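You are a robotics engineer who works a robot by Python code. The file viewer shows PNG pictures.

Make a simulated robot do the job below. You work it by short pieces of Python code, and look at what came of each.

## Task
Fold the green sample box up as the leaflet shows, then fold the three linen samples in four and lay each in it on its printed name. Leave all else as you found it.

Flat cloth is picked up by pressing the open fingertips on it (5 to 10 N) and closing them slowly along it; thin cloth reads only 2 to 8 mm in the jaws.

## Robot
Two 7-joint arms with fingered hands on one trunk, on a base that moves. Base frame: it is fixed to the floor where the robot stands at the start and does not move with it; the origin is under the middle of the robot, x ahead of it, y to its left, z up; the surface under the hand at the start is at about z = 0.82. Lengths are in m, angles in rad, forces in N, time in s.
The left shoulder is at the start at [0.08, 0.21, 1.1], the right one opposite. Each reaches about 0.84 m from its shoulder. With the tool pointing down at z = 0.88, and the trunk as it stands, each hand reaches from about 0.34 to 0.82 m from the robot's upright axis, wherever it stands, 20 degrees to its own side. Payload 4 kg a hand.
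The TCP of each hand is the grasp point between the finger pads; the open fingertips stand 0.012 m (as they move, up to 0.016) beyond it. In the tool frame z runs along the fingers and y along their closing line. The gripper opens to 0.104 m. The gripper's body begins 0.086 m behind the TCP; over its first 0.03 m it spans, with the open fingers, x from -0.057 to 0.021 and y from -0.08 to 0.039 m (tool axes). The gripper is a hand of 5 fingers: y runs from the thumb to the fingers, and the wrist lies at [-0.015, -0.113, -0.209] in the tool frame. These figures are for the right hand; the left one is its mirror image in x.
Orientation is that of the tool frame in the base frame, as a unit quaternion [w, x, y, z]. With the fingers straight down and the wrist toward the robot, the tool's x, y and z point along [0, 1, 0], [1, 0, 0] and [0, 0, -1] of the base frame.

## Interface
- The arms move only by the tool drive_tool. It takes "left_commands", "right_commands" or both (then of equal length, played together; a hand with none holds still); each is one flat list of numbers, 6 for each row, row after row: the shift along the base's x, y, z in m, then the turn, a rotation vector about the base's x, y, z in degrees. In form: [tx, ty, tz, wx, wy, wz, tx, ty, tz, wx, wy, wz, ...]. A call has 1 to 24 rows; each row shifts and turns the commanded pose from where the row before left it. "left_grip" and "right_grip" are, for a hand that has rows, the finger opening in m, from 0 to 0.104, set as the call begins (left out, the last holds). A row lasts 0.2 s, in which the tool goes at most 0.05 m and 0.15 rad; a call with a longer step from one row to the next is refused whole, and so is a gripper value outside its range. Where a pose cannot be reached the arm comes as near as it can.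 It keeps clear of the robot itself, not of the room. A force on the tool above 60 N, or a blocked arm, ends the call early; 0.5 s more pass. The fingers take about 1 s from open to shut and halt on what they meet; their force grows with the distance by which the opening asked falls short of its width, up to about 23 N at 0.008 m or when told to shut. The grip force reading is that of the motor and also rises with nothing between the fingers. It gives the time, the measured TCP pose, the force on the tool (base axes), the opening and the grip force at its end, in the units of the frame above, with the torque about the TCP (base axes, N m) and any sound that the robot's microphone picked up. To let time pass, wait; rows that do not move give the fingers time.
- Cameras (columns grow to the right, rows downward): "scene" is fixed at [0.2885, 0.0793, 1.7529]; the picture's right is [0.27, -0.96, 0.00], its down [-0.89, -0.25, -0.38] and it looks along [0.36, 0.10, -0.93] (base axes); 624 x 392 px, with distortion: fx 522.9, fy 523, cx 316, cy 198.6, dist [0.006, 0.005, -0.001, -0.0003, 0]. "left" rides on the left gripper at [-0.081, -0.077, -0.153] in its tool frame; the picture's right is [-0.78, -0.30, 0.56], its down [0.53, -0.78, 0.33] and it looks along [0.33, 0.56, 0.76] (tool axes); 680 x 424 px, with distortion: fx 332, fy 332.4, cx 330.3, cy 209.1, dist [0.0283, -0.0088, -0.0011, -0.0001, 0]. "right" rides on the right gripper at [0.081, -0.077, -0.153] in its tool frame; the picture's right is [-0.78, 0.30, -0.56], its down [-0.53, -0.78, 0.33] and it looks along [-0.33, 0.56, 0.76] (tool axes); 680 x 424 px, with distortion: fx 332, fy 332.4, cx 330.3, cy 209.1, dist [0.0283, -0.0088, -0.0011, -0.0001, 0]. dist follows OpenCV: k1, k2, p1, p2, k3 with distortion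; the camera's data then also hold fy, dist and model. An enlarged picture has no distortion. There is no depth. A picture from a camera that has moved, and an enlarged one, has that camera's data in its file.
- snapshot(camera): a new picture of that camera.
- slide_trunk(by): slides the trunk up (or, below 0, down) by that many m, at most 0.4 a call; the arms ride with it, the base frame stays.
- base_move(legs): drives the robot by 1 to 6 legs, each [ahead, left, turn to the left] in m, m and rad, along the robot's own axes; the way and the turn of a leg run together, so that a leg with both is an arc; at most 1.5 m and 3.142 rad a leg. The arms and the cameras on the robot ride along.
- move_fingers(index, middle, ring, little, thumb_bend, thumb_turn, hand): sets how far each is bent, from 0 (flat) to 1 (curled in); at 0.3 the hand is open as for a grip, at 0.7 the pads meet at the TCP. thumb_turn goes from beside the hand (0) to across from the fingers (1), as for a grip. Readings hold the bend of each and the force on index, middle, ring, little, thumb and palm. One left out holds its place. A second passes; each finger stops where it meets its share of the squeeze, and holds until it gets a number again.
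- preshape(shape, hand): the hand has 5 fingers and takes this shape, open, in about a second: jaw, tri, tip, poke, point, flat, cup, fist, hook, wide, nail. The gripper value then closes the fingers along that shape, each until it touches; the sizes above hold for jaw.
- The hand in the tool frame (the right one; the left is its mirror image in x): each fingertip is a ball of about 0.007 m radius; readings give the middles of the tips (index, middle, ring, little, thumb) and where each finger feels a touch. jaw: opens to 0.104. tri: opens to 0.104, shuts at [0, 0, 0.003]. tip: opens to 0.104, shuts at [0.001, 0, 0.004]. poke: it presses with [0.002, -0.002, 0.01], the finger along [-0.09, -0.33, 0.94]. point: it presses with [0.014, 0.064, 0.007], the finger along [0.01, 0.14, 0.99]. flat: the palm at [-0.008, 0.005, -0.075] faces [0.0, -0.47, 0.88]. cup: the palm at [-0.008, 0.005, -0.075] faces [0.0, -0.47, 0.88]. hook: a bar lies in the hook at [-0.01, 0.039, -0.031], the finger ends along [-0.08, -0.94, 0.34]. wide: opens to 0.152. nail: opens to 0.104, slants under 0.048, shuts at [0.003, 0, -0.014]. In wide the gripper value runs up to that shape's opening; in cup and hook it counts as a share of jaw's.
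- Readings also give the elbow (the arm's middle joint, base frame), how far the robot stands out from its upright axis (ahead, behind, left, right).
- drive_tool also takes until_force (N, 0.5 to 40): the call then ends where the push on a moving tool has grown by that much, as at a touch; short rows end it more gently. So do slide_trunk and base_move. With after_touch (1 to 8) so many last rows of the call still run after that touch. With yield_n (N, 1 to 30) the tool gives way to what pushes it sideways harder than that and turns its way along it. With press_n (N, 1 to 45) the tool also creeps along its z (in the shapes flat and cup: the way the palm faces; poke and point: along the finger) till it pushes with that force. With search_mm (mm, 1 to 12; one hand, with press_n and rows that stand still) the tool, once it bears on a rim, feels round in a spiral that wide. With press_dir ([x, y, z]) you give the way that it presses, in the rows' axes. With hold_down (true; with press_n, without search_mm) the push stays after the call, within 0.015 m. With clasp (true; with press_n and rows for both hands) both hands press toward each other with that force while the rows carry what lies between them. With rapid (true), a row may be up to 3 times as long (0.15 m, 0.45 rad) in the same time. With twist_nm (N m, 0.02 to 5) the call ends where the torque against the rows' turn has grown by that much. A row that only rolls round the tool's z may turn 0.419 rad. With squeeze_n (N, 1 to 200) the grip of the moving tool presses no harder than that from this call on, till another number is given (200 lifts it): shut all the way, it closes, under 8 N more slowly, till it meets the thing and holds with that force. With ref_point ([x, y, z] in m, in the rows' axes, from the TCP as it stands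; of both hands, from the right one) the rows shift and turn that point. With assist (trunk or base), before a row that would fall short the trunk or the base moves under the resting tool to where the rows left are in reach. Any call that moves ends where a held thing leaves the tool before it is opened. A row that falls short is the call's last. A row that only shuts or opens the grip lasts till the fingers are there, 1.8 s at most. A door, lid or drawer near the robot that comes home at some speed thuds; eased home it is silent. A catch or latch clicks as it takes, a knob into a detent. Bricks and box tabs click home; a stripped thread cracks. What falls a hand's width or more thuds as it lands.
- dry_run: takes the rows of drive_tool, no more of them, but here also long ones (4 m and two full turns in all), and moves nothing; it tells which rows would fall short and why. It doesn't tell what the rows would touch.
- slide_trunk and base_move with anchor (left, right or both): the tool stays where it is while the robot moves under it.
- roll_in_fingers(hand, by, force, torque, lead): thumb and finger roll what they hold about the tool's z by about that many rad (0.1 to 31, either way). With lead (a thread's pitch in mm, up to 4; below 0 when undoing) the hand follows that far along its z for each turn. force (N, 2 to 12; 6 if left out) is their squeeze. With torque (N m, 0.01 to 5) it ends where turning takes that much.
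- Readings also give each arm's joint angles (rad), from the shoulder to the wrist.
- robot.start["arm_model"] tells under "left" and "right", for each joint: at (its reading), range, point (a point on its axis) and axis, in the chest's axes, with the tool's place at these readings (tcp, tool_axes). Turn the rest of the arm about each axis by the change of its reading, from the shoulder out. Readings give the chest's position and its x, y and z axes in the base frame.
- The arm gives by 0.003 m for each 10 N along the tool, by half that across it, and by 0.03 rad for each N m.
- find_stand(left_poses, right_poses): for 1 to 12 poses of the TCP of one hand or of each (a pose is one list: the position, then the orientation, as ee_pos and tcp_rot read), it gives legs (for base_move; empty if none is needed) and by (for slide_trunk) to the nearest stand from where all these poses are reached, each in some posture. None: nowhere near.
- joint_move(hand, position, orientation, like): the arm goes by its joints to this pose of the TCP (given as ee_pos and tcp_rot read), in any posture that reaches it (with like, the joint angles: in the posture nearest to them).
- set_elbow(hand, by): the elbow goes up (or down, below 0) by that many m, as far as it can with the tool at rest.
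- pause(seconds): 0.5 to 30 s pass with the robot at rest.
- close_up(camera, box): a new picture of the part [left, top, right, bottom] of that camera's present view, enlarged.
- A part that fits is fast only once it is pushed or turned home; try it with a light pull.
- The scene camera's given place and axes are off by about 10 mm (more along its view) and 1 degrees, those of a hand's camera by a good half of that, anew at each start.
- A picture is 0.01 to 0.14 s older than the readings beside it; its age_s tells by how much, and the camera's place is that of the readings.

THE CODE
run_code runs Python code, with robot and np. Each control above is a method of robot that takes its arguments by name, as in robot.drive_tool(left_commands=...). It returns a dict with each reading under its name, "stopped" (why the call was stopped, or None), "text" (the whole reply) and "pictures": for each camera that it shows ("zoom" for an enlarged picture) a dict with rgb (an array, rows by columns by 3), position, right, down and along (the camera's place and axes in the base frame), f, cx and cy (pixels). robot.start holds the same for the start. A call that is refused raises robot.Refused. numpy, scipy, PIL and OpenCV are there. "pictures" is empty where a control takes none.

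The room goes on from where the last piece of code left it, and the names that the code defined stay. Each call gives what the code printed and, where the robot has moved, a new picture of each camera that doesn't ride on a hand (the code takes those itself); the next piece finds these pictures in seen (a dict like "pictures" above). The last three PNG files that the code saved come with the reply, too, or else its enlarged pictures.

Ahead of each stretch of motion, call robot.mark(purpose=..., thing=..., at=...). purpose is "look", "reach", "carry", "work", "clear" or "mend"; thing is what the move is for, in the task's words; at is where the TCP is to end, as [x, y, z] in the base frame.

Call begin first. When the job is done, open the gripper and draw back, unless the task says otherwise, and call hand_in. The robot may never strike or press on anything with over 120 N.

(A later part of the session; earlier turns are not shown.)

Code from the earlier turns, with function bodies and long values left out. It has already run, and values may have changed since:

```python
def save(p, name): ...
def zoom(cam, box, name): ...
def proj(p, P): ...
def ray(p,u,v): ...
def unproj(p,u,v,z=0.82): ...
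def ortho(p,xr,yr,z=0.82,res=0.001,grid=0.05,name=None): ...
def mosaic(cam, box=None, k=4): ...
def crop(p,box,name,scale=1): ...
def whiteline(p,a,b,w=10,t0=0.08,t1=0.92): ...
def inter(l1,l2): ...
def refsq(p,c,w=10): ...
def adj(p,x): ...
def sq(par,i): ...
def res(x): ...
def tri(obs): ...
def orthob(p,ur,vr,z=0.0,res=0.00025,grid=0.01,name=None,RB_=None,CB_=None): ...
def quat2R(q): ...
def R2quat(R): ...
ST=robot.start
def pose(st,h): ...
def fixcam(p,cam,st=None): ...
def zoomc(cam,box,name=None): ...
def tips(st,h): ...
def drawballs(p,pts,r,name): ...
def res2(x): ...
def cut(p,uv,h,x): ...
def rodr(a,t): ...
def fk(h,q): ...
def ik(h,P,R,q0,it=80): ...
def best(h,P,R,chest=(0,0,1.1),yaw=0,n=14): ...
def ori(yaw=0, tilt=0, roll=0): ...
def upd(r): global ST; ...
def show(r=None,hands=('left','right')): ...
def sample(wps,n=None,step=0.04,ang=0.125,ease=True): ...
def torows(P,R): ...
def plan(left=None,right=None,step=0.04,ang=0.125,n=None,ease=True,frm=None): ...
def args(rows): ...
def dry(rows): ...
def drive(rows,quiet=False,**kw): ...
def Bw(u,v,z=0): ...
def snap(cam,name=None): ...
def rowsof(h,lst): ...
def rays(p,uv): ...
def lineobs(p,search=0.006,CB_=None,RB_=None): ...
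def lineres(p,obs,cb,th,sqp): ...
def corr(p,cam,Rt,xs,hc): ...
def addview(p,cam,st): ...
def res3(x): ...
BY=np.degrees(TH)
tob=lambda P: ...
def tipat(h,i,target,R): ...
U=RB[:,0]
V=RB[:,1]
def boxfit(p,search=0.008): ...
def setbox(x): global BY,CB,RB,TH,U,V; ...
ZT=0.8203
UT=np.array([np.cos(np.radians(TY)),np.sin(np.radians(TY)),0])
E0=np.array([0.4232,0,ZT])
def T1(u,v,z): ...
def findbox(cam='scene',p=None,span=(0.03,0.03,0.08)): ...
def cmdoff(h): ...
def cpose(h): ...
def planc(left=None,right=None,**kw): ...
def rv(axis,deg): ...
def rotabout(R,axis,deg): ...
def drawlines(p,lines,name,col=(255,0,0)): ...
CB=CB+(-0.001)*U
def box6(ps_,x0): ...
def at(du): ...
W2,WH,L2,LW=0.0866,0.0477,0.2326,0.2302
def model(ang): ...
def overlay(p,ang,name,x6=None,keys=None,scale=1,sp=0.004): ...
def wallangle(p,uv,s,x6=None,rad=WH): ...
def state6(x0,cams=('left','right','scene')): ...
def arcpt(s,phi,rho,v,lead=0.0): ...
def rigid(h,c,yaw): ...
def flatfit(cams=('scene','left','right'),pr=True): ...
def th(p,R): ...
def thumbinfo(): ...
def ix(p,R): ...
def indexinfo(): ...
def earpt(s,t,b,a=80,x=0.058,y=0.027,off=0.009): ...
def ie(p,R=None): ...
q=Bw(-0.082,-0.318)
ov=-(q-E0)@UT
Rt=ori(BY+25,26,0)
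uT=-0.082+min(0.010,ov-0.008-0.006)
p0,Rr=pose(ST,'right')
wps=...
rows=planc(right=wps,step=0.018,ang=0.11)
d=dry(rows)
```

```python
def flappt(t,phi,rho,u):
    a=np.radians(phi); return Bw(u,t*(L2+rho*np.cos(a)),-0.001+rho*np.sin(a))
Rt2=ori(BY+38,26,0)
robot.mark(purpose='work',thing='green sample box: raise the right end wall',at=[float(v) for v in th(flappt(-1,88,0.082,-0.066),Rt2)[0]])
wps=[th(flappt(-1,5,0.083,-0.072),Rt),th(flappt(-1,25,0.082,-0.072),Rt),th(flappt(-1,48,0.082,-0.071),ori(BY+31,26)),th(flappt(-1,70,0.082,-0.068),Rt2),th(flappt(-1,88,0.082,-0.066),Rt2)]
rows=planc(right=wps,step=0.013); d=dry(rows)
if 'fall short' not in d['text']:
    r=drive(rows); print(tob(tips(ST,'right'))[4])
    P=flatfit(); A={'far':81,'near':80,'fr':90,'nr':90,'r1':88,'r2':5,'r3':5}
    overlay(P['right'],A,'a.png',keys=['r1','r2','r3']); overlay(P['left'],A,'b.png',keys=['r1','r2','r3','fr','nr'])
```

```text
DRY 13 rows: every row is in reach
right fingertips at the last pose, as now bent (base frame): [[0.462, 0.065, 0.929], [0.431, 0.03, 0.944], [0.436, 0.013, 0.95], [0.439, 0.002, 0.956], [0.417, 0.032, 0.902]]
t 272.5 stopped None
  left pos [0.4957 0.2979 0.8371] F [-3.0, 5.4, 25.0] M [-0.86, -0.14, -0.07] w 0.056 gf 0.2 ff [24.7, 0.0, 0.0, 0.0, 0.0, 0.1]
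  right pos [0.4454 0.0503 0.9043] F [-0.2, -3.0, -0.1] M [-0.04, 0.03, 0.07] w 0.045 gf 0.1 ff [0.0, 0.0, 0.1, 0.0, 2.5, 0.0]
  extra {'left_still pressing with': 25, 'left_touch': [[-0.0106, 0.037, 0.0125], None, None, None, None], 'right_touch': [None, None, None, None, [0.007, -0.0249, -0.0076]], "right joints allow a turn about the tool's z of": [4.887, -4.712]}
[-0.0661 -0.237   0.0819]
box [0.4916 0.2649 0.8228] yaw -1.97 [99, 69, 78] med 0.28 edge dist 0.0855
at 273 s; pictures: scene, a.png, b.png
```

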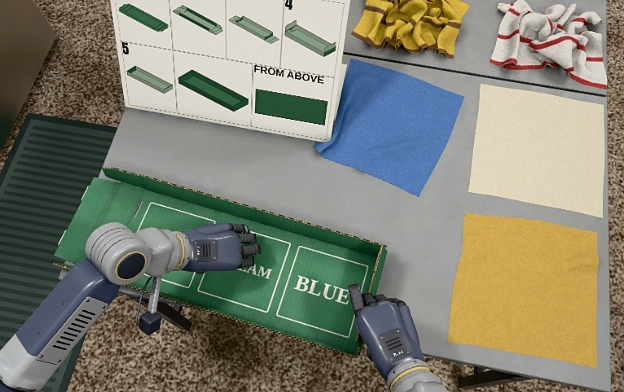

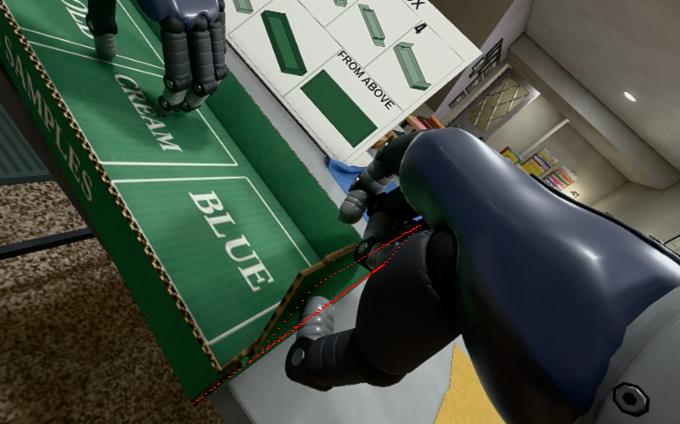

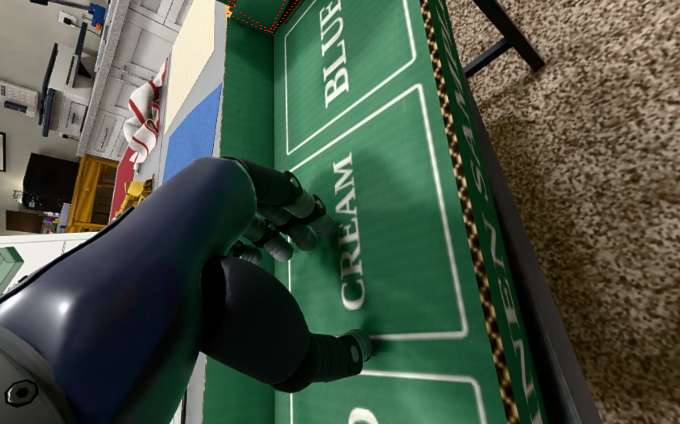

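```python
pz=zoomc('right',[170,220,400,424]); A={'far':81,'near':80,'fr':88,'nr':88,'r1':84,'r2':10,'r3':10}
overlay(pz,A,'a.png',keys=['r1','r2','r3'],sp=0.002)
pz2=zoomc('scene',[320,225,440,365]); overlay(pz2,A,'b.png',keys=['r1','r2','r3','fr','nr'],scale=1.6,sp=0.003)
```

```text
at 273 s; pictures: a.png, b.png
```

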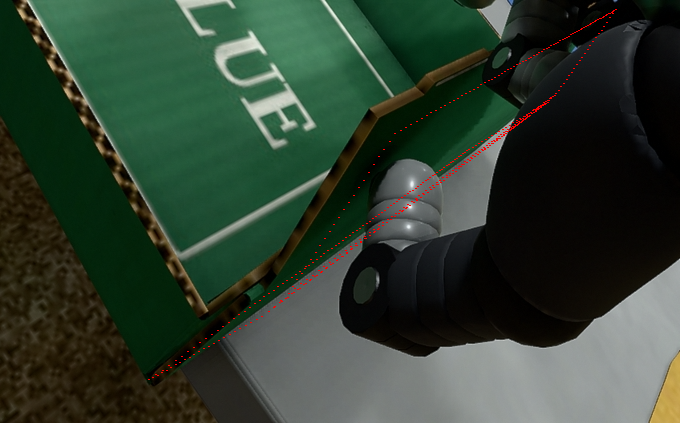

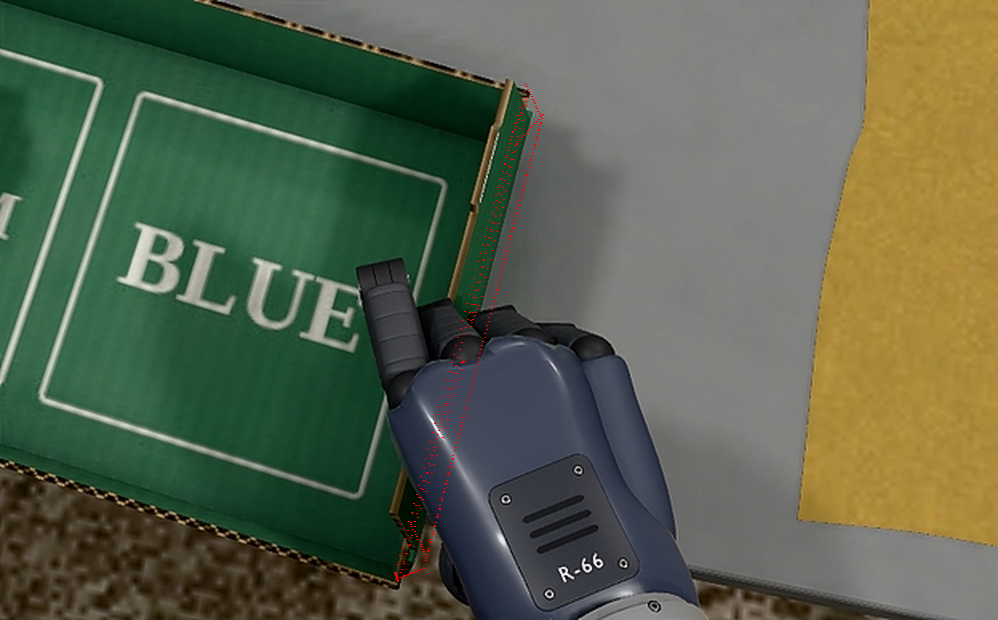

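```python
upd(robot.pause(seconds=8)); print(ST['right_finger forces'])
robot.mark(purpose='clear',thing='green sample box: let the right end wall go',at=[float(v) for v in th(flappt(-1,50,0.125,-0.07),Rt2)[0]])
wps=[th(flappt(-1,68,0.084,-0.068),Rt2),th(flappt(-1,48,0.092,-0.070),Rt2),th(flappt(-1,44,0.120,-0.070),Rt2),th(Bw(-0.062,-0.315,0.125),ori(BY+42,16))]
r=drive(planc(right=wps,step=0.016),quiet=True); print(r['stopped'])
P=flatfit()
pz2=zoomc('scene',[320,225,440,365]); overlay(pz2,{'far':81,'near':80,'fr':78,'nr':76,'r1':50,'r2':4,'r3':4},'b.png',keys=['r1','r2','r3','fr','nr'],scale=1.3,sp=0.003)
overlay(P['right'],{'far':81,'near':80,'fr':78,'nr':76,'r1':50,'r2':4,'r3':4},'a.png',keys=['r1','r2','r3','fr','nr'])
```

```text
[0.0, 0.0, 0.0, 0.0, 2.0, 0.0]
None
box [0.4913 0.2648 0.8228] yaw -2.12 [105, 69, 83] med 0.40 edge dist 0.0852
at 283 s; pictures: scene, b.png, a.png
```

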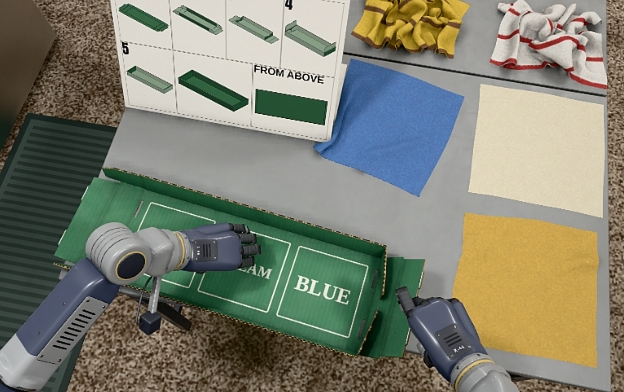

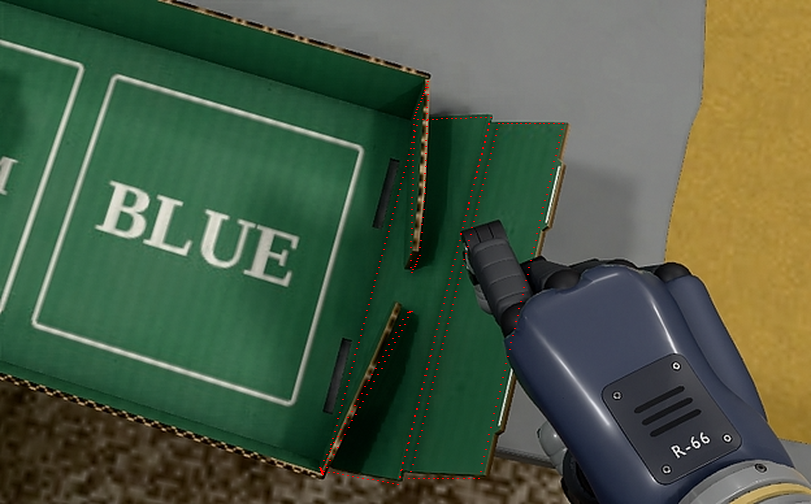

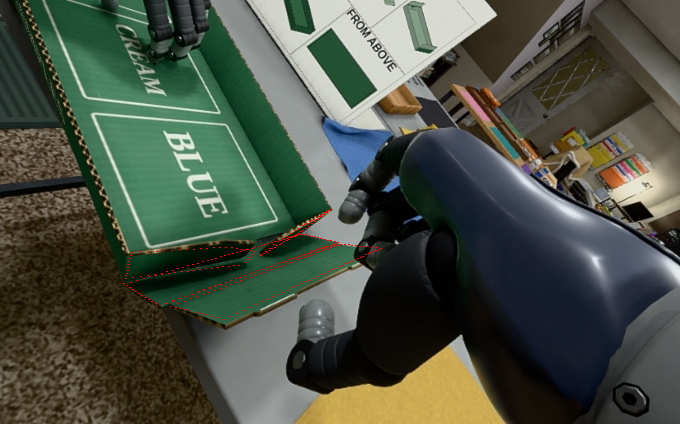

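```python
IDXL=np.array([-0.0005,0.0545,0.004]); Re=ori(BY,-24,0)
def il(p,R=None): R=Re if R is None else R; return (np.asarray(p)-R@IDXL,R)
Rhold=ori(BY+62,0.3); PRh=Bw(-0.002,-0.01,0.022)
robot.mark(purpose='reach',thing='green sample box: far left ear, and base to hold it down',at=[float(v) for v in il(earpt(1,1,-10,81))[0]])
upd(robot.preshape(shape='jaw',hand='right'))
pl0,Rl0=pose(ST,'left'); p0,Rr=pose(ST,'right')
hovL=il(Bw(0.118,0.285,0.085))
rows=planc(left=[(pl0+[0,0,0.03],Rl0),(pl0+[0.0,0.04,0.085],ori(BY-60,-4,-8)),(Bw(0.04,0.20,0.115),ori(BY-22,-16,-3)),hovL],
           right=[(p0+[0.01,0.02,0.02],Rr),(Bw(-0.01,-0.17,0.135),ori(BY+55,5)),(PRh+[0,-0.02,0.05],Rhold),(PRh,Rhold)],step=0.032,ang=0.11); d=dry(rows)
if 'fall short' not in d['text']:
    r=drive(rows,right_grip=0.07); print(tob(tips(ST,'right')),tob(tips(ST,'left')))
    if not r['stopped']:
        r=drive(rowsof('right',[(0,0,-0.005),(0,0,-0.004),(0,0,-0.002),(0,0,-0.001),(0,0,0),(0,0,0)]),press_n=22,hold_down=True)
        upd(robot.preshape(shape='nail',hand='left')); print(ST['left_fingertips'])
    P=flatfit(); overlay(P['left'],{'far':81,'near':80},'a.png',keys=['far','fl','l1','l3'])
```

```text
DRY 17 rows: every row is in reach
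left fingertips at the last pose, as now bent (base frame): [[0.601, 0.54, 0.915], [0.602, 0.557, 0.915], [0.604, 0.572, 0.919], [0.612, 0.588, 0.928], [0.538, 0.549, 0.947]]
right fingertips at the last pose, as now bent (base frame): [[0.511, 0.307, 0.84], [0.526, 0.3, 0.839], [0.541, 0.292, 0.843], [0.552, 0.279, 0.86], [0.457, 0.203, 0.842]]
t 289.1 stopped None
  left pos [0.5718 0.5476 0.9334] F [-0.3, -0.5, 0.4] M [-0.02, -0.02, -0.03] w 0.0558 gf 0.0 ff [0.1, 0.0, 0.1, 0.1, 0.0, 0.0]
  right pos [0.4874 0.2533 0.844 ] F [0.6, 0.3, 0.0] M [-0.02, -0.03, -0.03] w 0.0693 gf 0.0 ff [0.1, 0.0, 0.0, 0.1, 0.0, 0.0]
  extra {"left joints allow a turn about the tool's z of": [0.524, -1.396], "right joints allow a turn about the tool's z of": [2.443, -1.222]}
[[ 0.011   0.0277  0.0176]
 [ 0.0261  0.0202  0.0176]
 [ 0.0402  0.0137  0.0214]
 [ 0.0555  0.0072  0.0334]
 [-0.024  -0.0491  0.0187]] [[0.0993 0.2786 0.0919]
 [0.0999 0.2957 0.0915]
 [0.1018 0.3111 0.0952]
 [0.109  0.3282 0.1047]
 [0.0361 0.2857 0.1236]]
t 290.8 stopped None
  left pos [0.5693 0.547  0.9344] F [0.7, 0.3, 0.2] M [0.03, 0.0, 0.01] w 0.0558 gf 0.0 ff [0.0, 0.1, 0.0, 0.0, 0.0, 0.0]
  right pos [0.489  0.2544 0.8331] F [-2.3, -2.5, 21.6] M [-0.2, 0.08, -0.07] w 0.0713 gf 0.1 ff [0.0, 10.5, 0.0, 0.0, 11.6, 0.1]
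  extra {'left_mean force': [-0.23, 0.02, -0.01], 'right_mean force': [-1.74, -0.99, 23.64], 'right_still pressing with': 22, 'right_touch': [None, [-0.0105, 0.04, 0.011], None, None, [0.0031, -0.0498, 0.0112]], "right joints allow a turn about the tool's z of": [2.443, -1.222]}
[[0.0004, 0.0583, 0.0017], [0.0085, -0.0044, -0.043], [0.0242, -0.0073, -0.0542], [0.0367, -0.0091, -0.0566], [-0.0001, -0.0594, 0.0021]]
box [0.4911 0.2603 0.8228] yaw -2.01 [102, 35, 65] med 0.17 edge dist 0.0847
at 292 s; pictures: scene, a.png
```

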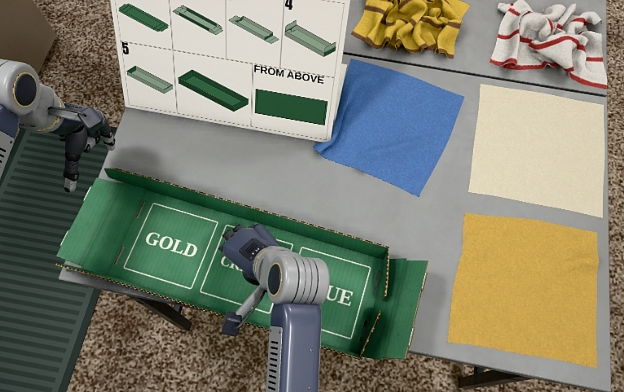

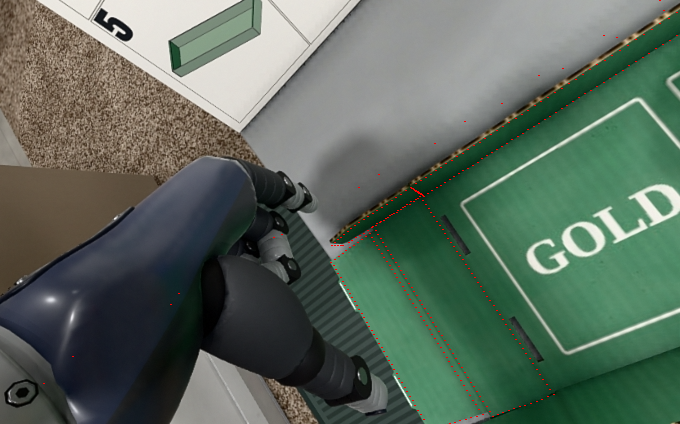

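```python
IDXL=np.array([0.0,0.056,0.003]); Re=ori(BY,-24,0)
robot.mark(purpose='work',thing='green sample box: fold the far left ear in',at=[float(v) for v in il(earpt(1,1,131,81))[0]])
wps=[il(earpt(1,1,-16,81)+[0,0,0.02]),il(earpt(1,1,-9,81)+[0,0,0.002])]+[il(earpt(1,1,b,81)) for b in(15,40,65,90,112,131)]
rows=planc(left=wps,step=0.014); d=dry(rows)
if 'fall short' not in d['text']:
    r=drive(rows,left_grip=0.104,quiet=True); upd(robot.pause(seconds=1)); print(r['stopped'],ST['left_finger forces'],tob(tips(ST,'left'))[0],tob(earpt(1,1,131,81)))
    P=flatfit(); overlay(P['left'],{'far':81,'fl':131},'a.png',keys=['far','fl'])
```

```text
DRY 16 rows: every row is in reach
left fingertips at the last pose, as now bent (base frame): [[0.54, 0.458, 0.857], [0.504, 0.468, 0.927], [0.506, 0.484, 0.935], [0.508, 0.495, 0.941], [0.434, 0.462, 0.905]]
None [0.5, 0.0, 0.1, 0.0, 0.0, 0.0] [0.0395 0.1973 0.0351] [0.0418 0.1989 0.0344]
box [0.4913 0.2605 0.8228] yaw -2.05 [99, 66, 62] med 0.31 edge dist 0.0849
at 298 s; pictures: scene, a.png
```

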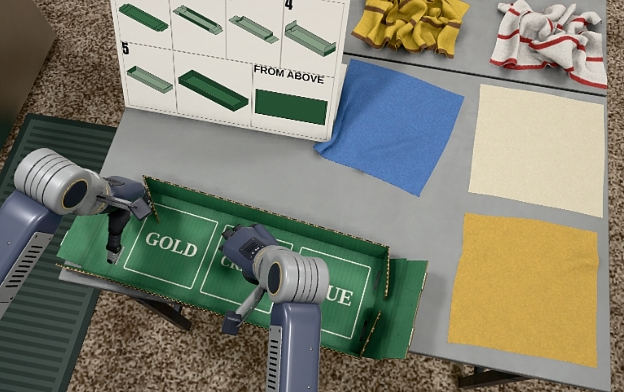

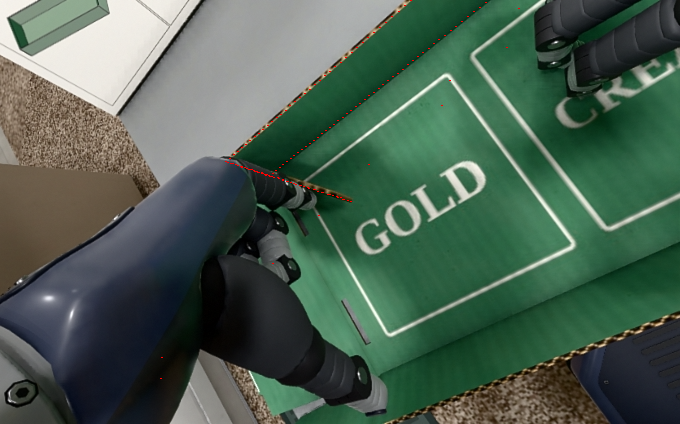

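```python
upd(robot.pause(seconds=8))
robot.mark(purpose='work',thing='green sample box: fold the near left ear in',at=[float(v) for v in il(earpt(-1,1,134))[0]])
wps=[il(earpt(1,1,100,81)),il(Bw(0.012,0.255,0.044)),il(Bw(-0.06,0.285,0.060)),il(Bw(-0.108,0.289,0.058)),il(earpt(-1,1,-16)+[0,0,0.010]),il(earpt(-1,1,-9))]
rows=planc(left=wps,step=0.02); d=dry(rows)
if 'fall short' not in d['text']:
    r=drive(rows,quiet=True); print(r['stopped'],tob(tips(ST,'left'))[0],ST['left_finger forces'])
    r=drive(planc(left=[il(earpt(-1,1,b,80)) for b in(15,40,65,90,112,135)],step=0.014),quiet=True)
    upd(robot.pause(seconds=1)); print(r['stopped'],ST['left_finger forces'],tob(tips(ST,'left'))[0],tob(earpt(-1,1,135)))
    P=flatfit(); overlay(P['left'],{'far':81,'near':80,'fl':78,'nl':132},'a.png',keys=['nl','fl'])
    print('left flap corner',Bw(-0.081,0.3334),'table left edge y',0.577+0.065*(Bw(-0.06,0.3334)[0]-0.39))
```

```text
DRY 13 rows: every row is in reach
left fingertips at the last pose, as now bent (base frame): [[0.391, 0.551, 0.846], [0.359, 0.561, 0.917], [0.36, 0.577, 0.925], [0.362, 0.588, 0.931], [0.289, 0.554, 0.894]]
None [-0.1113  0.2875  0.0223] [0.0, 0.1, 0.0, 0.0, 0.0, 0.0]
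None [0.2, 0.0, 0.0, 0.0, 0.1, 0.0] [-0.0394  0.1954  0.0375] [-0.0446  0.1956  0.0348]
box [0.4912 0.2603 0.8228] yaw -2.02 [98, 58, 66] med 0.58 edge dist 0.0847
left flap corner [0.4219 0.5963 0.8228] table left edge y 0.580439898742435
at 313 s; pictures: scene, a.png
```

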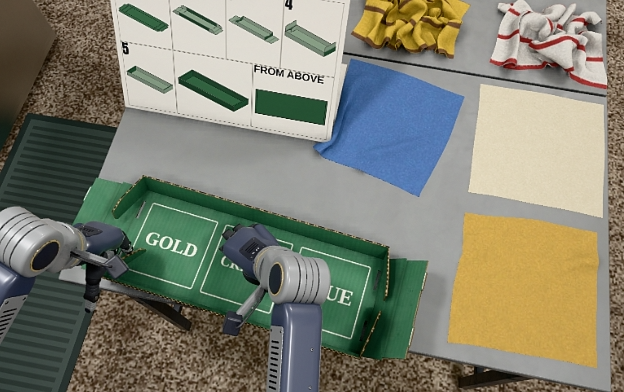

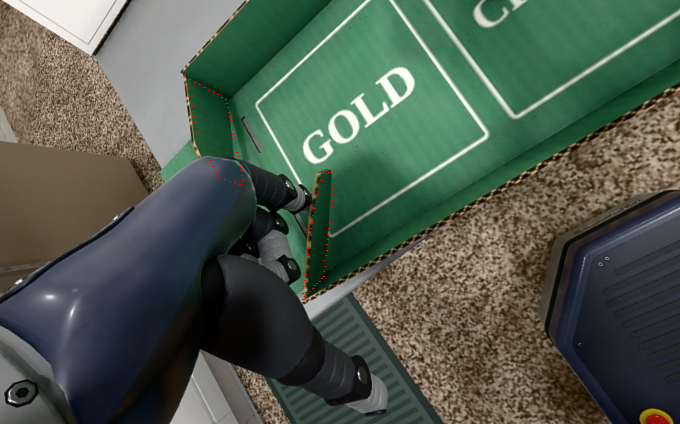

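```python
r=drive(rowsof('left',[-0.002*V-0.002*U]),quiet=True)
upd(robot.pause(seconds=7)); print(ST['left_finger forces'])
pz=zoomc('scene',[40,100,180,290]); ortho(pz,(0.36,0.78),(0.48,0.66),z=ZT,res=0.0006,grid=0.02,name='a.png')
print(Bw(-0.046,0.3364),Bw(0.046,0.3364),Bw(0.081,0.3334))
```

```text
[0.3, 0.0, 0.1, 0.0, 0.0, 0.0]
[0.457  0.5981 0.8228] [0.549  0.5949 0.8228] [0.5838 0.5906 0.8228]
at 320 s; pictures: scene, a.png
```

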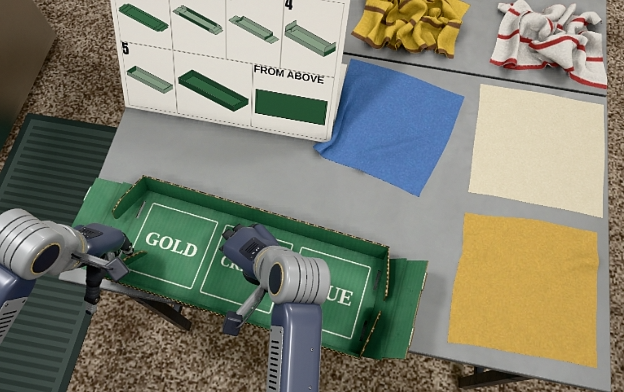

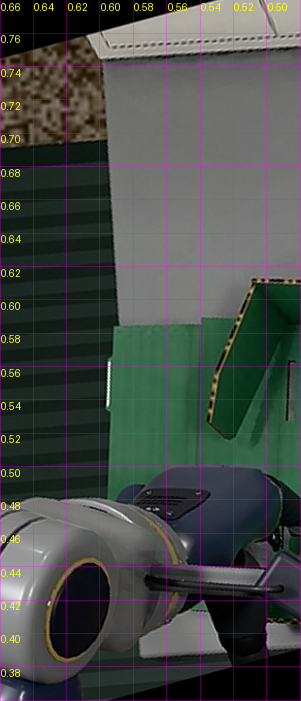

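```python
NAILTL=np.array([-0.0007,-0.0304,-0.015])
def tl(p,R): return (np.asarray(p)-R@NAILTL,R)
RtL=ori(BY-55,26,0)
tgt=Bw(-0.068,0.3285,-0.0145); print(tgt)
robot.mark(purpose='reach',thing='green sample box: left end flap',at=[float(v) for v in tl(tgt,RtL)[0]])
wps=[il(earpt(-1,1,105)+[0,0,0.003]),il(Bw(-0.025,0.255,0.062),ori(BY-8,-18)),tl(Bw(-0.075,0.335,0.070),ori(BY-32,6)),tl(Bw(-0.078,0.356,0.025),ori(BY-50,22)),tl(Bw(-0.078,0.356,-0.008),RtL),tl(Bw(-0.074,0.345,-0.0145),RtL)]
rows=planc(left=wps,step=0.018,ang=0.11); d=dry(rows)
if 'fall short' not in d['text']:
    r=drive(rows,left_grip=0.046); print(tob(tips(ST,'left')))
    NAILTL=np.array(ST['left_fingertips'][4])
    r=drive(planc(left=[tl(tgt,RtL)],step=0.005,ease=False),until_force=2.5,quiet=True); print(r['stopped'],tob(tips(ST,'left'))[4],ST['left_finger forces'])
    P=flatfit(); overlay(P['left'],{'far':81,'near':80,'fl':78,'nl':78},'a.png',keys=['l3'])
```

```text
[0.4348 0.591  0.8083]
DRY 17 rows: every row is in reach
left fingertips at the last pose, as now bent (base frame): [[0.478, 0.535, 0.832], [0.443, 0.604, 0.849], [0.453, 0.618, 0.855], [0.461, 0.627, 0.86], [0.421, 0.623, 0.781]]
t 324.2 stopped None
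  left pos [0.4501 0.5796 0.8089] F [-0.7, -0.2, 0.0] M [0.01, 0.0, -0.03] w 0.0465 gf 0.1 ff [0.0, 0.0, 0.1, 0.0, 0.0, 0.0]
  right pos [0.4886 0.2546 0.8344] F [-1.2, -1.3, 20.6] M [0.01, 0.05, 0.05] w 0.068 gf 1.3 ff [6.4, 4.8, 0.0, 0.0, 9.9, 0.1]
  extra {'right_still pressing with': 22, 'right_touch': [[0.0099, 0.0412, 0.012], [-0.0096, 0.0428, 0.0117], None, None, [0.0046, -0.0497, 0.0101]], "left joints allow a turn about the tool's z of": [0.698, -4.712]}
[[-0.0413  0.3     0.0128]
 [-0.0585  0.3428  0.0273]
 [-0.0493  0.3567  0.0325]
 [-0.0416  0.3667  0.0377]
 [-0.0727  0.3451 -0.0132]]
None [-0.0684  0.3292 -0.0144] [0.1, 0.0, 0.1, 0.0, 0.8, 0.1]
box [0.491  0.2605 0.8228] yaw -1.97 [102, 14, 66] med 0.33 edge dist 0.0846
at 325 s; pictures: scene, a.png
```

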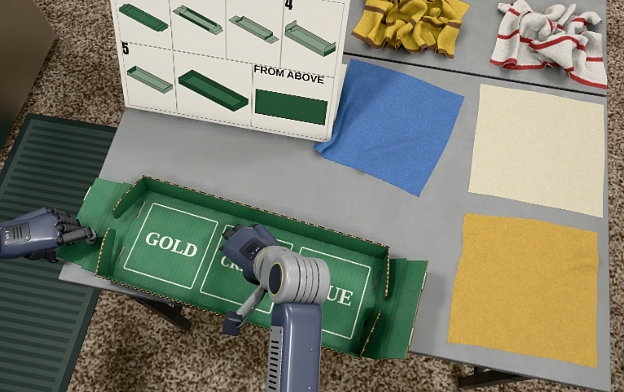

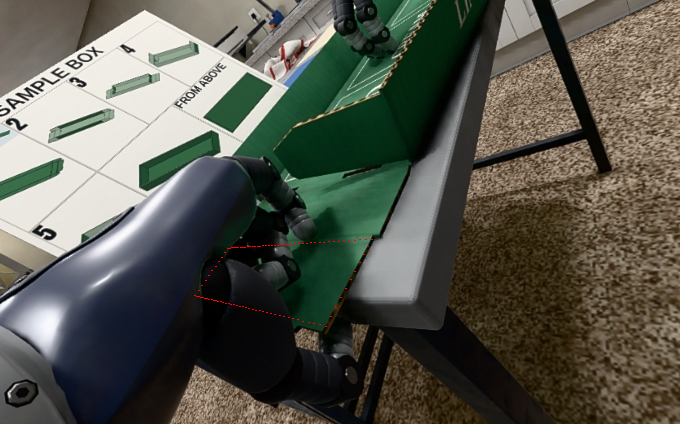

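```python
print(ST.get('left_touch'),ST['left_ft_force'])
robot.mark(purpose='work',thing='green sample box: raise the left end wall',at=[float(v) for v in tl(flappt(1,88,0.082,-0.05),RtL)[0]])
wps=[tl(Bw(-0.068,0.3297,-0.004),RtL),tl(flappt(1,6,0.0962,-0.067),RtL),tl(flappt(1,16,0.094,-0.066),RtL),tl(flappt(1,32,0.090,-0.062),RtL),tl(flappt(1,52,0.085,-0.056),RtL),tl(flappt(1,71,0.083,-0.052),RtL),tl(flappt(1,88,0.082,-0.050),RtL)]
rows=planc(left=wps,step=0.011); d=dry(rows)
if 'fall short' not in d['text']:
    r=drive(rows); print(tob(tips(ST,'left'))[4])
    P=flatfit(); A={'far':81,'near':80,'fl':90,'nl':90,'l1':89,'l2':7,'l3':7}
    overlay(P['left'],A,'a.png',keys=['l1','l2','l3']); overlay(P['right'],A,'b.png',keys=['l1','l2','l3','fl','nl'])
```

```text
[None, None, None, None, [-0.0067, -0.026, -0.0079]] [-0.6, 0.8, 0.3]
DRY 15 rows: every row is in reach
left fingertips at the last pose, as now bent (base frame): [[0.48, 0.45, 0.929], [0.464, 0.493, 0.944], [0.474, 0.507, 0.949], [0.482, 0.517, 0.955], [0.45, 0.496, 0.903]]
t 328.8 stopped None
  left pos [0.4692 0.4686 0.9023] F [-1.0, 3.0, -0.7] M [-0.01, 0.0, -0.06] w 0.0456 gf 0.2 ff [0.1, 0.0, 0.0, 0.0, 3.0, 0.0]
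  right pos [0.4886 0.2547 0.8344] F [-0.6, -2.1, 21.3] M [0.05, 0.07, 0.06] w 0.068 gf 0.6 ff [7.1, 4.4, 0.1, 0.1, 9.7, 0.0]
  extra {'left_touch': [None, None, None, None, [-0.0073, -0.0258, -0.0074]], 'right_still pressing with': 22, 'right_touch': [[0.0104, 0.0419, 0.0119], [-0.0098, 0.0433, 0.0121], None, None, [0.0036, -0.0485, 0.0106]], "left joints allow a turn about the tool's z of": [1.92, -3.84]}
[-0.0482  0.2343  0.0801]
box [0.4912 0.2606 0.8228] yaw -1.99 [102, 83, 66] med 0.46 edge dist 0.0848
at 329 s; pictures: scene, a.png, b.png
```

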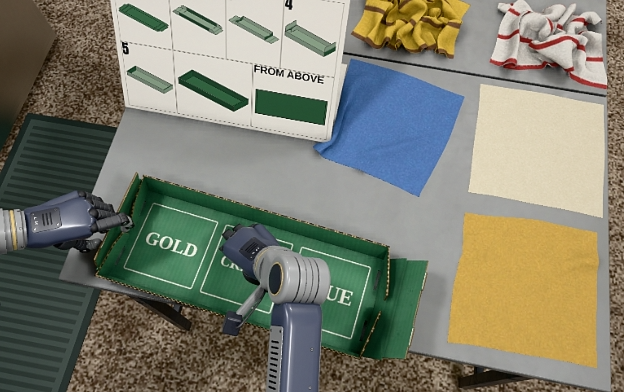

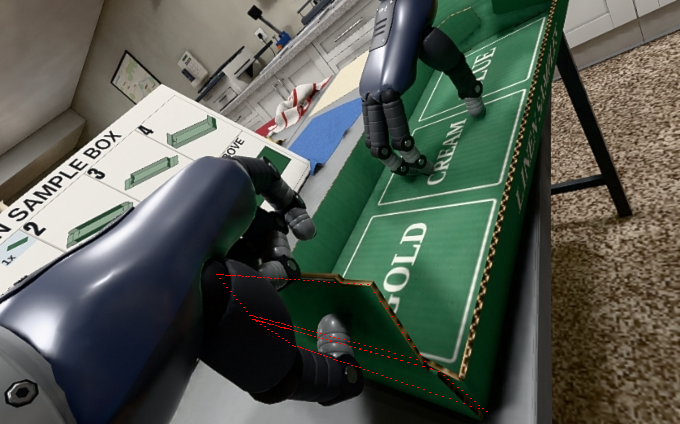

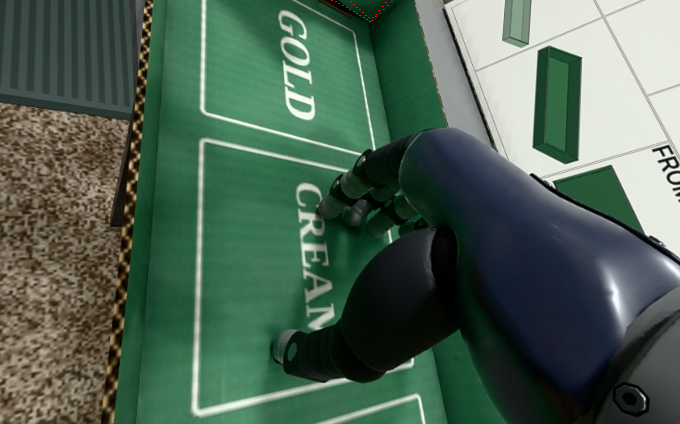

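```python
upd(robot.pause(seconds=8)); print(ST['left_finger forces'])
def endpt(t,s,z,u=0.0): return Bw(u,t*(L2-s),z)
def jawpose(h,t,s,z,w,R,u=0.0):
    # pose that puts the middle/index tips' centre at (s,z) for opening w
    f=np.array([0.003 if h=='left' else -0.003,(w+0.015)/2,0.0043]); return (endpt(t,s,z,u)-R@f,R)
RjL=ori(BY-86,6,0)
tg=jawpose('left',1,-0.092,0.080,0.046,RjL)
robot.mark(purpose='reach',thing='green sample box: left inner wall',at=[float(v) for v in tg[0]])
wps=[tl(flappt(1,66,0.085,-0.05),RtL),tl(flappt(1,46,0.098,-0.048),ori(BY-60,24)),tl(endpt(1,-0.105,0.092,-0.035),ori(BY-72,17)),(tg[0]+0.022*V+[0,0,-0.006],RjL)]
rows=planc(left=wps,step=0.018,ang=0.1); d=dry(rows)
if 'fall short' not in d['text']:
    r=drive(rows,quiet=True); print(r['stopped'])
    upd(robot.preshape(shape='jaw',hand='left')); print(tob(tips(ST,'left')),ST['left_finger forces'])
    P=flatfit(); A={'far':81,'near':80,'fl':78,'nl':78,'l1':50,'l2':4,'l3':4}
    overlay(P['left'],A,'a.png',keys=['l1','l2','l3','fl','nl'])
```

```text
[0.0, 0.1, 0.0, 0.0, 2.5, 0.0]
DRY 12 rows: left hand would fall short: row 11, 12 (row 11: joint 4 at its end (1 is at the shoulder); short by 0.01 m and 0.035 rad; no clear posture reaches the last pose from here; it does with the base 0.1 m ahead and 0.0 to the left; it does with the tool turned by [0.524, 0.017, 0.0] rad about the base axes; with assist the robot looks for a place from which the rows are in reach)
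left fingertips at the last pose, as now bent (base frame): [[0.499, 0.61, 0.914], [0.507, 0.647, 0.944], [0.523, 0.651, 0.951], [0.535, 0.653, 0.958], [0.497, 0.67, 0.909]]
at 337 s; pictures: scene
```

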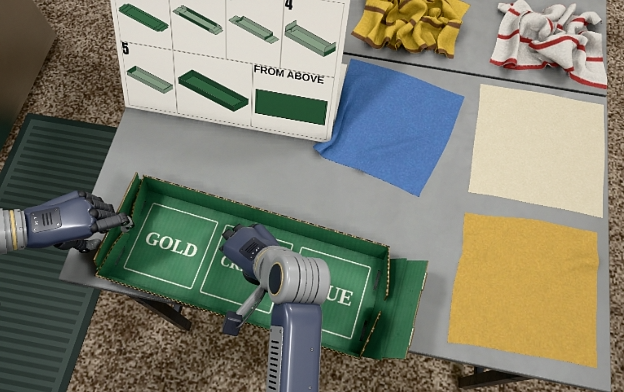

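```python
RjL0=ori(BY-68,6,0)
tg=jawpose('left',1,-0.094,0.078,0.046,RjL0,-0.02)
wps=[tl(flappt(1,66,0.085,-0.05),RtL),tl(flappt(1,46,0.098,-0.048),ori(BY-58,24)),tl(endpt(1,-0.112,0.095,-0.045),ori(BY-63,17)),(tg[0]+[0,0,0.032],RjL0)]
rows=planc(left=wps,step=0.018,ang=0.1); d=dry({'left':np.vstack([rows['left'],[[0,0,-0.032,0,0,0]]])})
if 'fall short' not in d['text']:
    robot.mark(purpose='reach',thing='green sample box: left inner wall',at=[float(v) for v in tg[0]])
    r=drive(rows,quiet=True); print(r['stopped'])
    upd(robot.preshape(shape='jaw',hand='left')); print(tob(tips(ST,'left')),ST['left_finger forces'])
    P=flatfit(); A={'far':81,'near':80,'fl':78,'nl':78,'l1':50,'l2':4,'l3':4}
    overlay(P['left'],A,'a.png',keys=['l1','l2','l3','fl','nl'])
```

```text
DRY 11 rows: every row is in reach
left fingertips at the last pose, as now bent (base frame): [[0.477, 0.589, 0.918], [0.474, 0.627, 0.948], [0.488, 0.636, 0.955], [0.499, 0.642, 0.962], [0.457, 0.646, 0.913]]
None
[[-0.0191  0.301   0.112 ]
 [-0.0027  0.3076  0.1115]
 [ 0.0096  0.3183  0.1125]
 [ 0.0246  0.3269  0.1304]
 [-0.0564  0.4078  0.1024]] [0.0, 0.0, 0.0, 0.0, 0.0, 0.1]
box [0.491  0.2606 0.8228] yaw -1.98 [102, 75, 67] med 0.34 edge dist 0.0846
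at 341 s; pictures: scene, a.png
```

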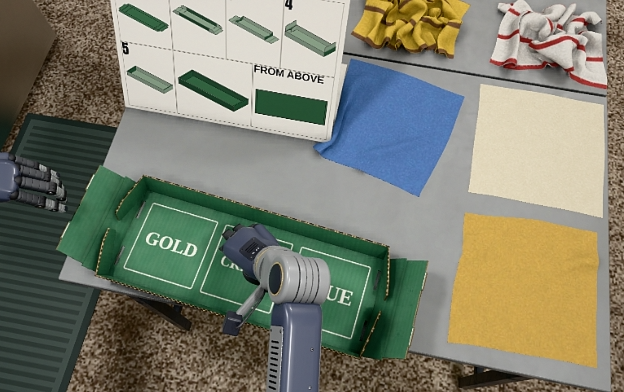

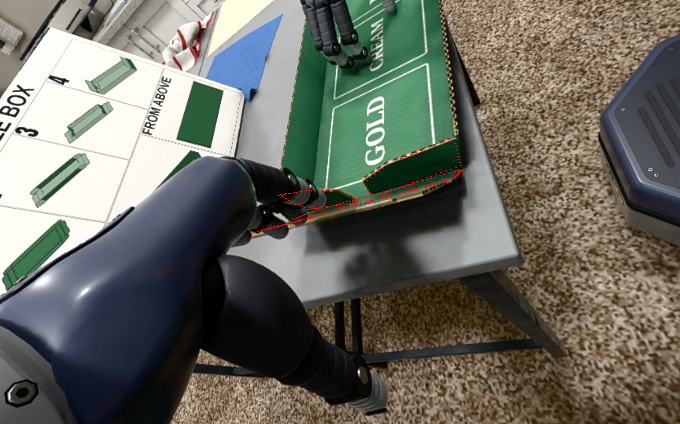

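```python
def oj(y): return ori(BY-y,6,0)
robot.mark(purpose='work',thing='green sample box: roll the left inner wall over the ears',at=[float(v) for v in jawpose('left',1,0.016,0.014,0.008,RjL)[0]])
wps=[jawpose('left',1,-0.092,0.092,0.046,oj(68),-0.02),jawpose('left',1,-0.082,0.074,0.046,oj(69),-0.02),jawpose('left',1,-0.058,0.078,0.046,oj(73),-0.016),jawpose('left',1,-0.033,0.085,0.046,oj(79),-0.010),jawpose('left',1,-0.008,0.088,0.046,oj(84),-0.004),
     jawpose('left',1,0.014,0.088,0.046,RjL),jawpose('left',1,0.031,0.077,0.046,RjL),jawpose('left',1,0.041,0.059,0.046,RjL)]
rows=planc(left=wps,step=0.011,ang=0.06); d=dry(rows)
if 'fall short' not in d['text']:
    r=drive(rows,left_grip=0.046); q=tob(tips(ST,'left')); print(np.c_[q[:,0],L2-q[:,1],q[:,2]])
    P=flatfit(); A={'far':88,'near':88,'fl':95,'nl':95,'l1':89,'l2':45,'l3':45}
    overlay(P['left'],A,'a.png',keys=['l1','l2','l3','near']); pz2=zoomc('scene',[60,160,230,300]); overlay(pz2,A,'b.png',keys=['l1','l2','l3','near','far'],scale=1.3,sp=0.003)
```

```text
DRY 18 rows: every row is in reach
left fingertips at the last pose, as now bent (base frame): [[0.488, 0.427, 0.886], [0.505, 0.429, 0.885], [0.521, 0.432, 0.888], [0.538, 0.436, 0.905], [0.49, 0.543, 0.875]]
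t 345.0 stopped None
  left pos [0.4923 0.4845 0.8876] F [1.5, 3.6, 8.3] M [-0.25, 0.01, 0.0] w 0.0461 gf 0.1 ff [5.5, 3.7, 0.0, 0.0, 0.0, 0.0]
  right pos [0.4887 0.2545 0.8344] F [-1.6, -1.4, 23.1] M [-0.03, 0.1, 0.05] w 0.068 gf 0.4 ff [6.9, 4.6, 0.0, 0.1, 11.1, 0.0]
  extra {'left_touch': [[-0.009, 0.0291, 0.011], [0.0068, 0.0301, 0.0115], None, None, None], 'right_still pressing with': 22, 'right_touch': [[0.0099, 0.0409, 0.012], [-0.0099, 0.0433, 0.0131], None, None, [0.0041, -0.0491, 0.0097]], "left joints allow a turn about the tool's z of": [1.396, -3.142]}
[[-0.0108  0.0358  0.0649]
 [ 0.0069  0.0393  0.0645]
 [ 0.0229  0.0379  0.0689]
 [ 0.0378  0.0366  0.0798]
 [-0.008  -0.0221  0.0585]]
box [0.4913 0.2604 0.8228] yaw -1.96 [89, 74, 65] med 0.42 edge dist 0.0849
at 345 s; pictures: scene, a.png, b.png
```

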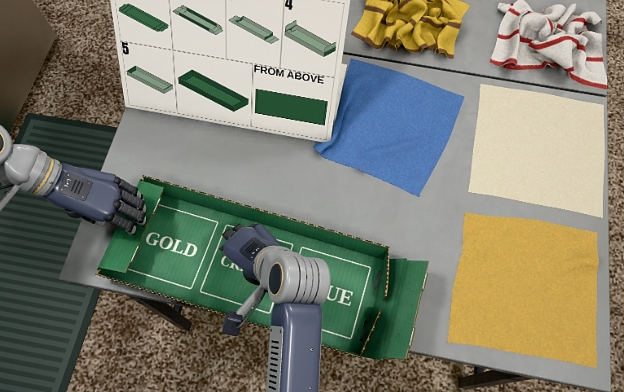

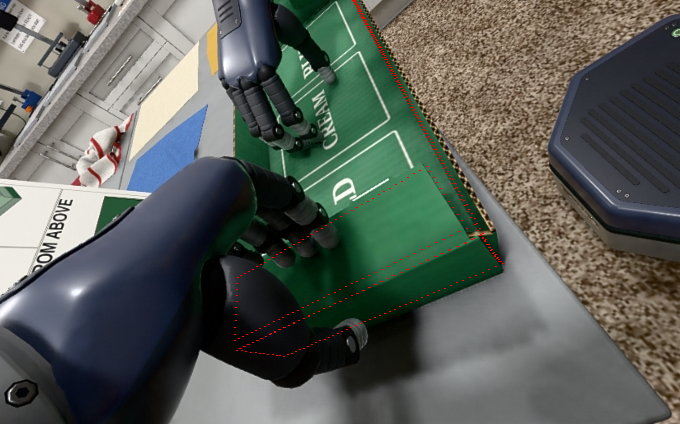

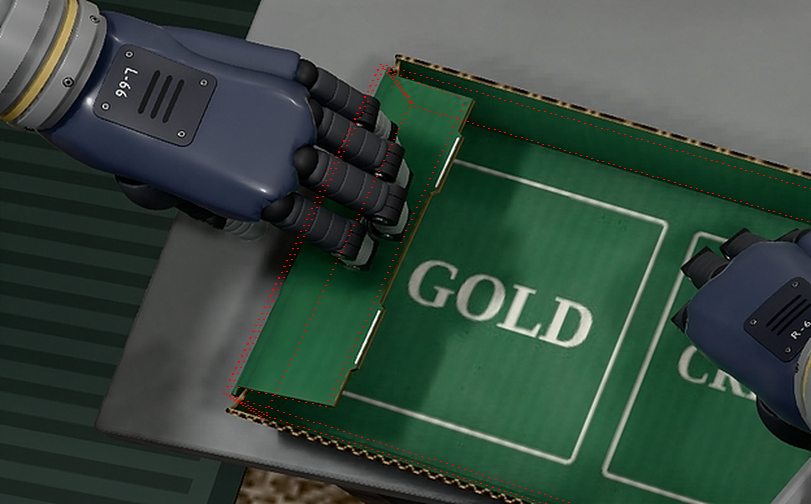

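```python
def endinfo(h,t):
    q=tob(tips(ST,h)); print('t',ST['t'],'s,z',np.round(np.c_[L2-t*q[:,1],q[:,2]][[0,1,2,4]],4).tolist(),'F',ST[h+'_ft_force'],'ff',ST[h+'_finger forces'],'w',ST[h+'_gripper_width'],ST['stopped'],[l for l in ST['text'].split('\n') if 'sound' in l or 'heard' in l or 'click' in l])
r=drive(planc(left=[jawpose('left',1,0.043,0.048,0.042,RjL),jawpose('left',1,0.042,0.038,0.042,RjL)],step=0.007,ease=False),left_grip=0.042,quiet=True); endinfo('left',1)
P=flatfit(); A={'far':85,'near':85,'fl':95,'nl':95,'l1':90,'l2':58,'l3':58}
overlay(P['left'],A,'a.png',keys=['l1','l2','l3','near']); pz2=zoomc('scene',[60,160,230,300]); overlay(pz2,A,'b.png',keys=['l1','l2','l3','near','far'],scale=1.3,sp=0.003)
```

```text
t 346.3 s,z [[0.0457, 0.0411], [0.0438, 0.0391], [0.0417, 0.0441], [-0.0139, 0.0358]] F [0.4, -0.2, 3.5] ff [0.1, 3.4, 0.0, 0.0, 0.1, 0.0] w 0.0427 None []
box [0.4913 0.2604 0.8228] yaw -1.99 [88, 42, 61] med 0.55 edge dist 0.0849
at 346 s; pictures: scene, a.png, b.png
```

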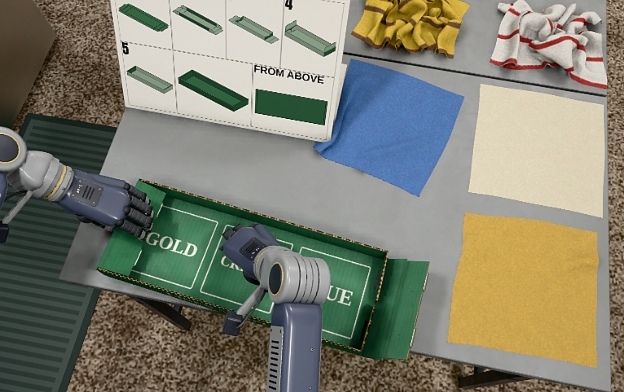

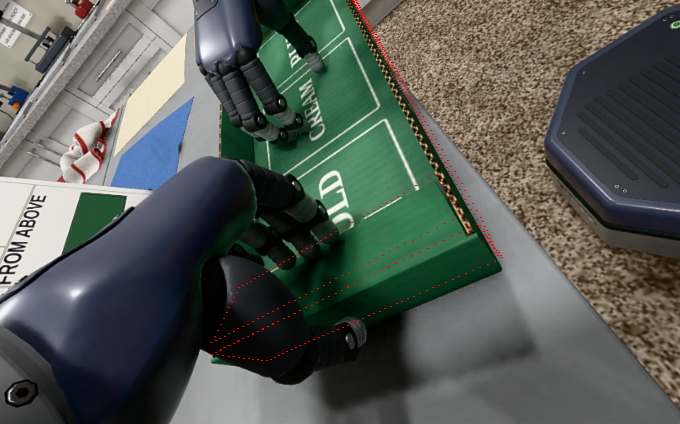

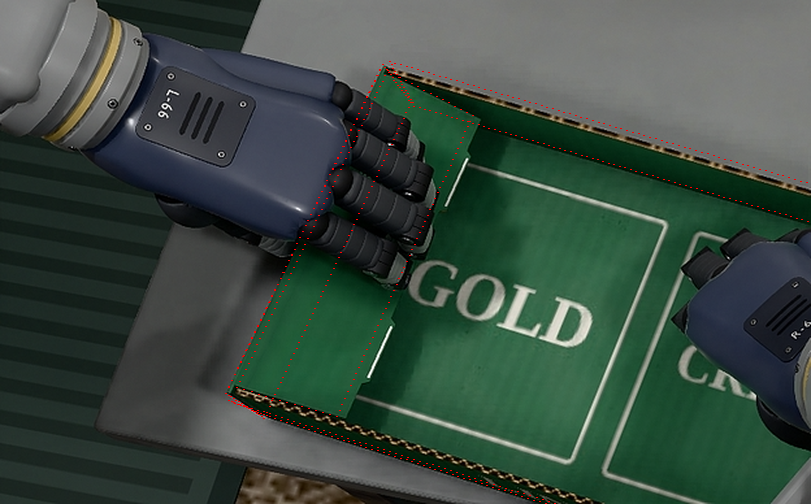

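```python
for s,z,w in[(0.037,0.026,0.033),(0.028,0.0165,0.023)]:
    r=drive(planc(left=[jawpose('left',1,s,z,w,RjL)],step=0.006,ease=False),left_grip=w,quiet=True); endinfo('left',1)
    if r['stopped'] or max(ST['left_finger forces'])>18: break
P=flatfit(); A={'far':89,'near':89,'fl':90,'nl':90,'l1':90,'l2':80,'l3':80}
overlay(P['left'],A,'a.png',keys=['l1','l2','l3','near']); pz2=zoomc('scene',[60,160,230,300]); overlay(pz2,A,'b.png',keys=['l1','l2','l3'],scale=1.3,sp=0.003)
```

```text
t 347.2 s,z [[0.0382, 0.0306], [0.0407, 0.0306], [0.035, 0.0338], [-0.0066, 0.0259]] F [-1.3, -0.5, 6.5] ff [1.3, 0.7, 3.4, 0.0, 2.5, 0.1] w 0.0352 None []
t 348.1 s,z [[0.0321, 0.0221], [0.0325, 0.0217], [0.0296, 0.0262], [-0.0081, 0.0188]] F [-0.7, -0.8, 5.9] ff [3.3, 0.6, 0.8, 0.1, 1.8, 0.0] w 0.0304 None []
box [0.4913 0.2605 0.8228] yaw -2.01 [89, 72, 61] med 0.80 edge dist 0.0849
at 348 s; pictures: scene, a.png, b.png
```

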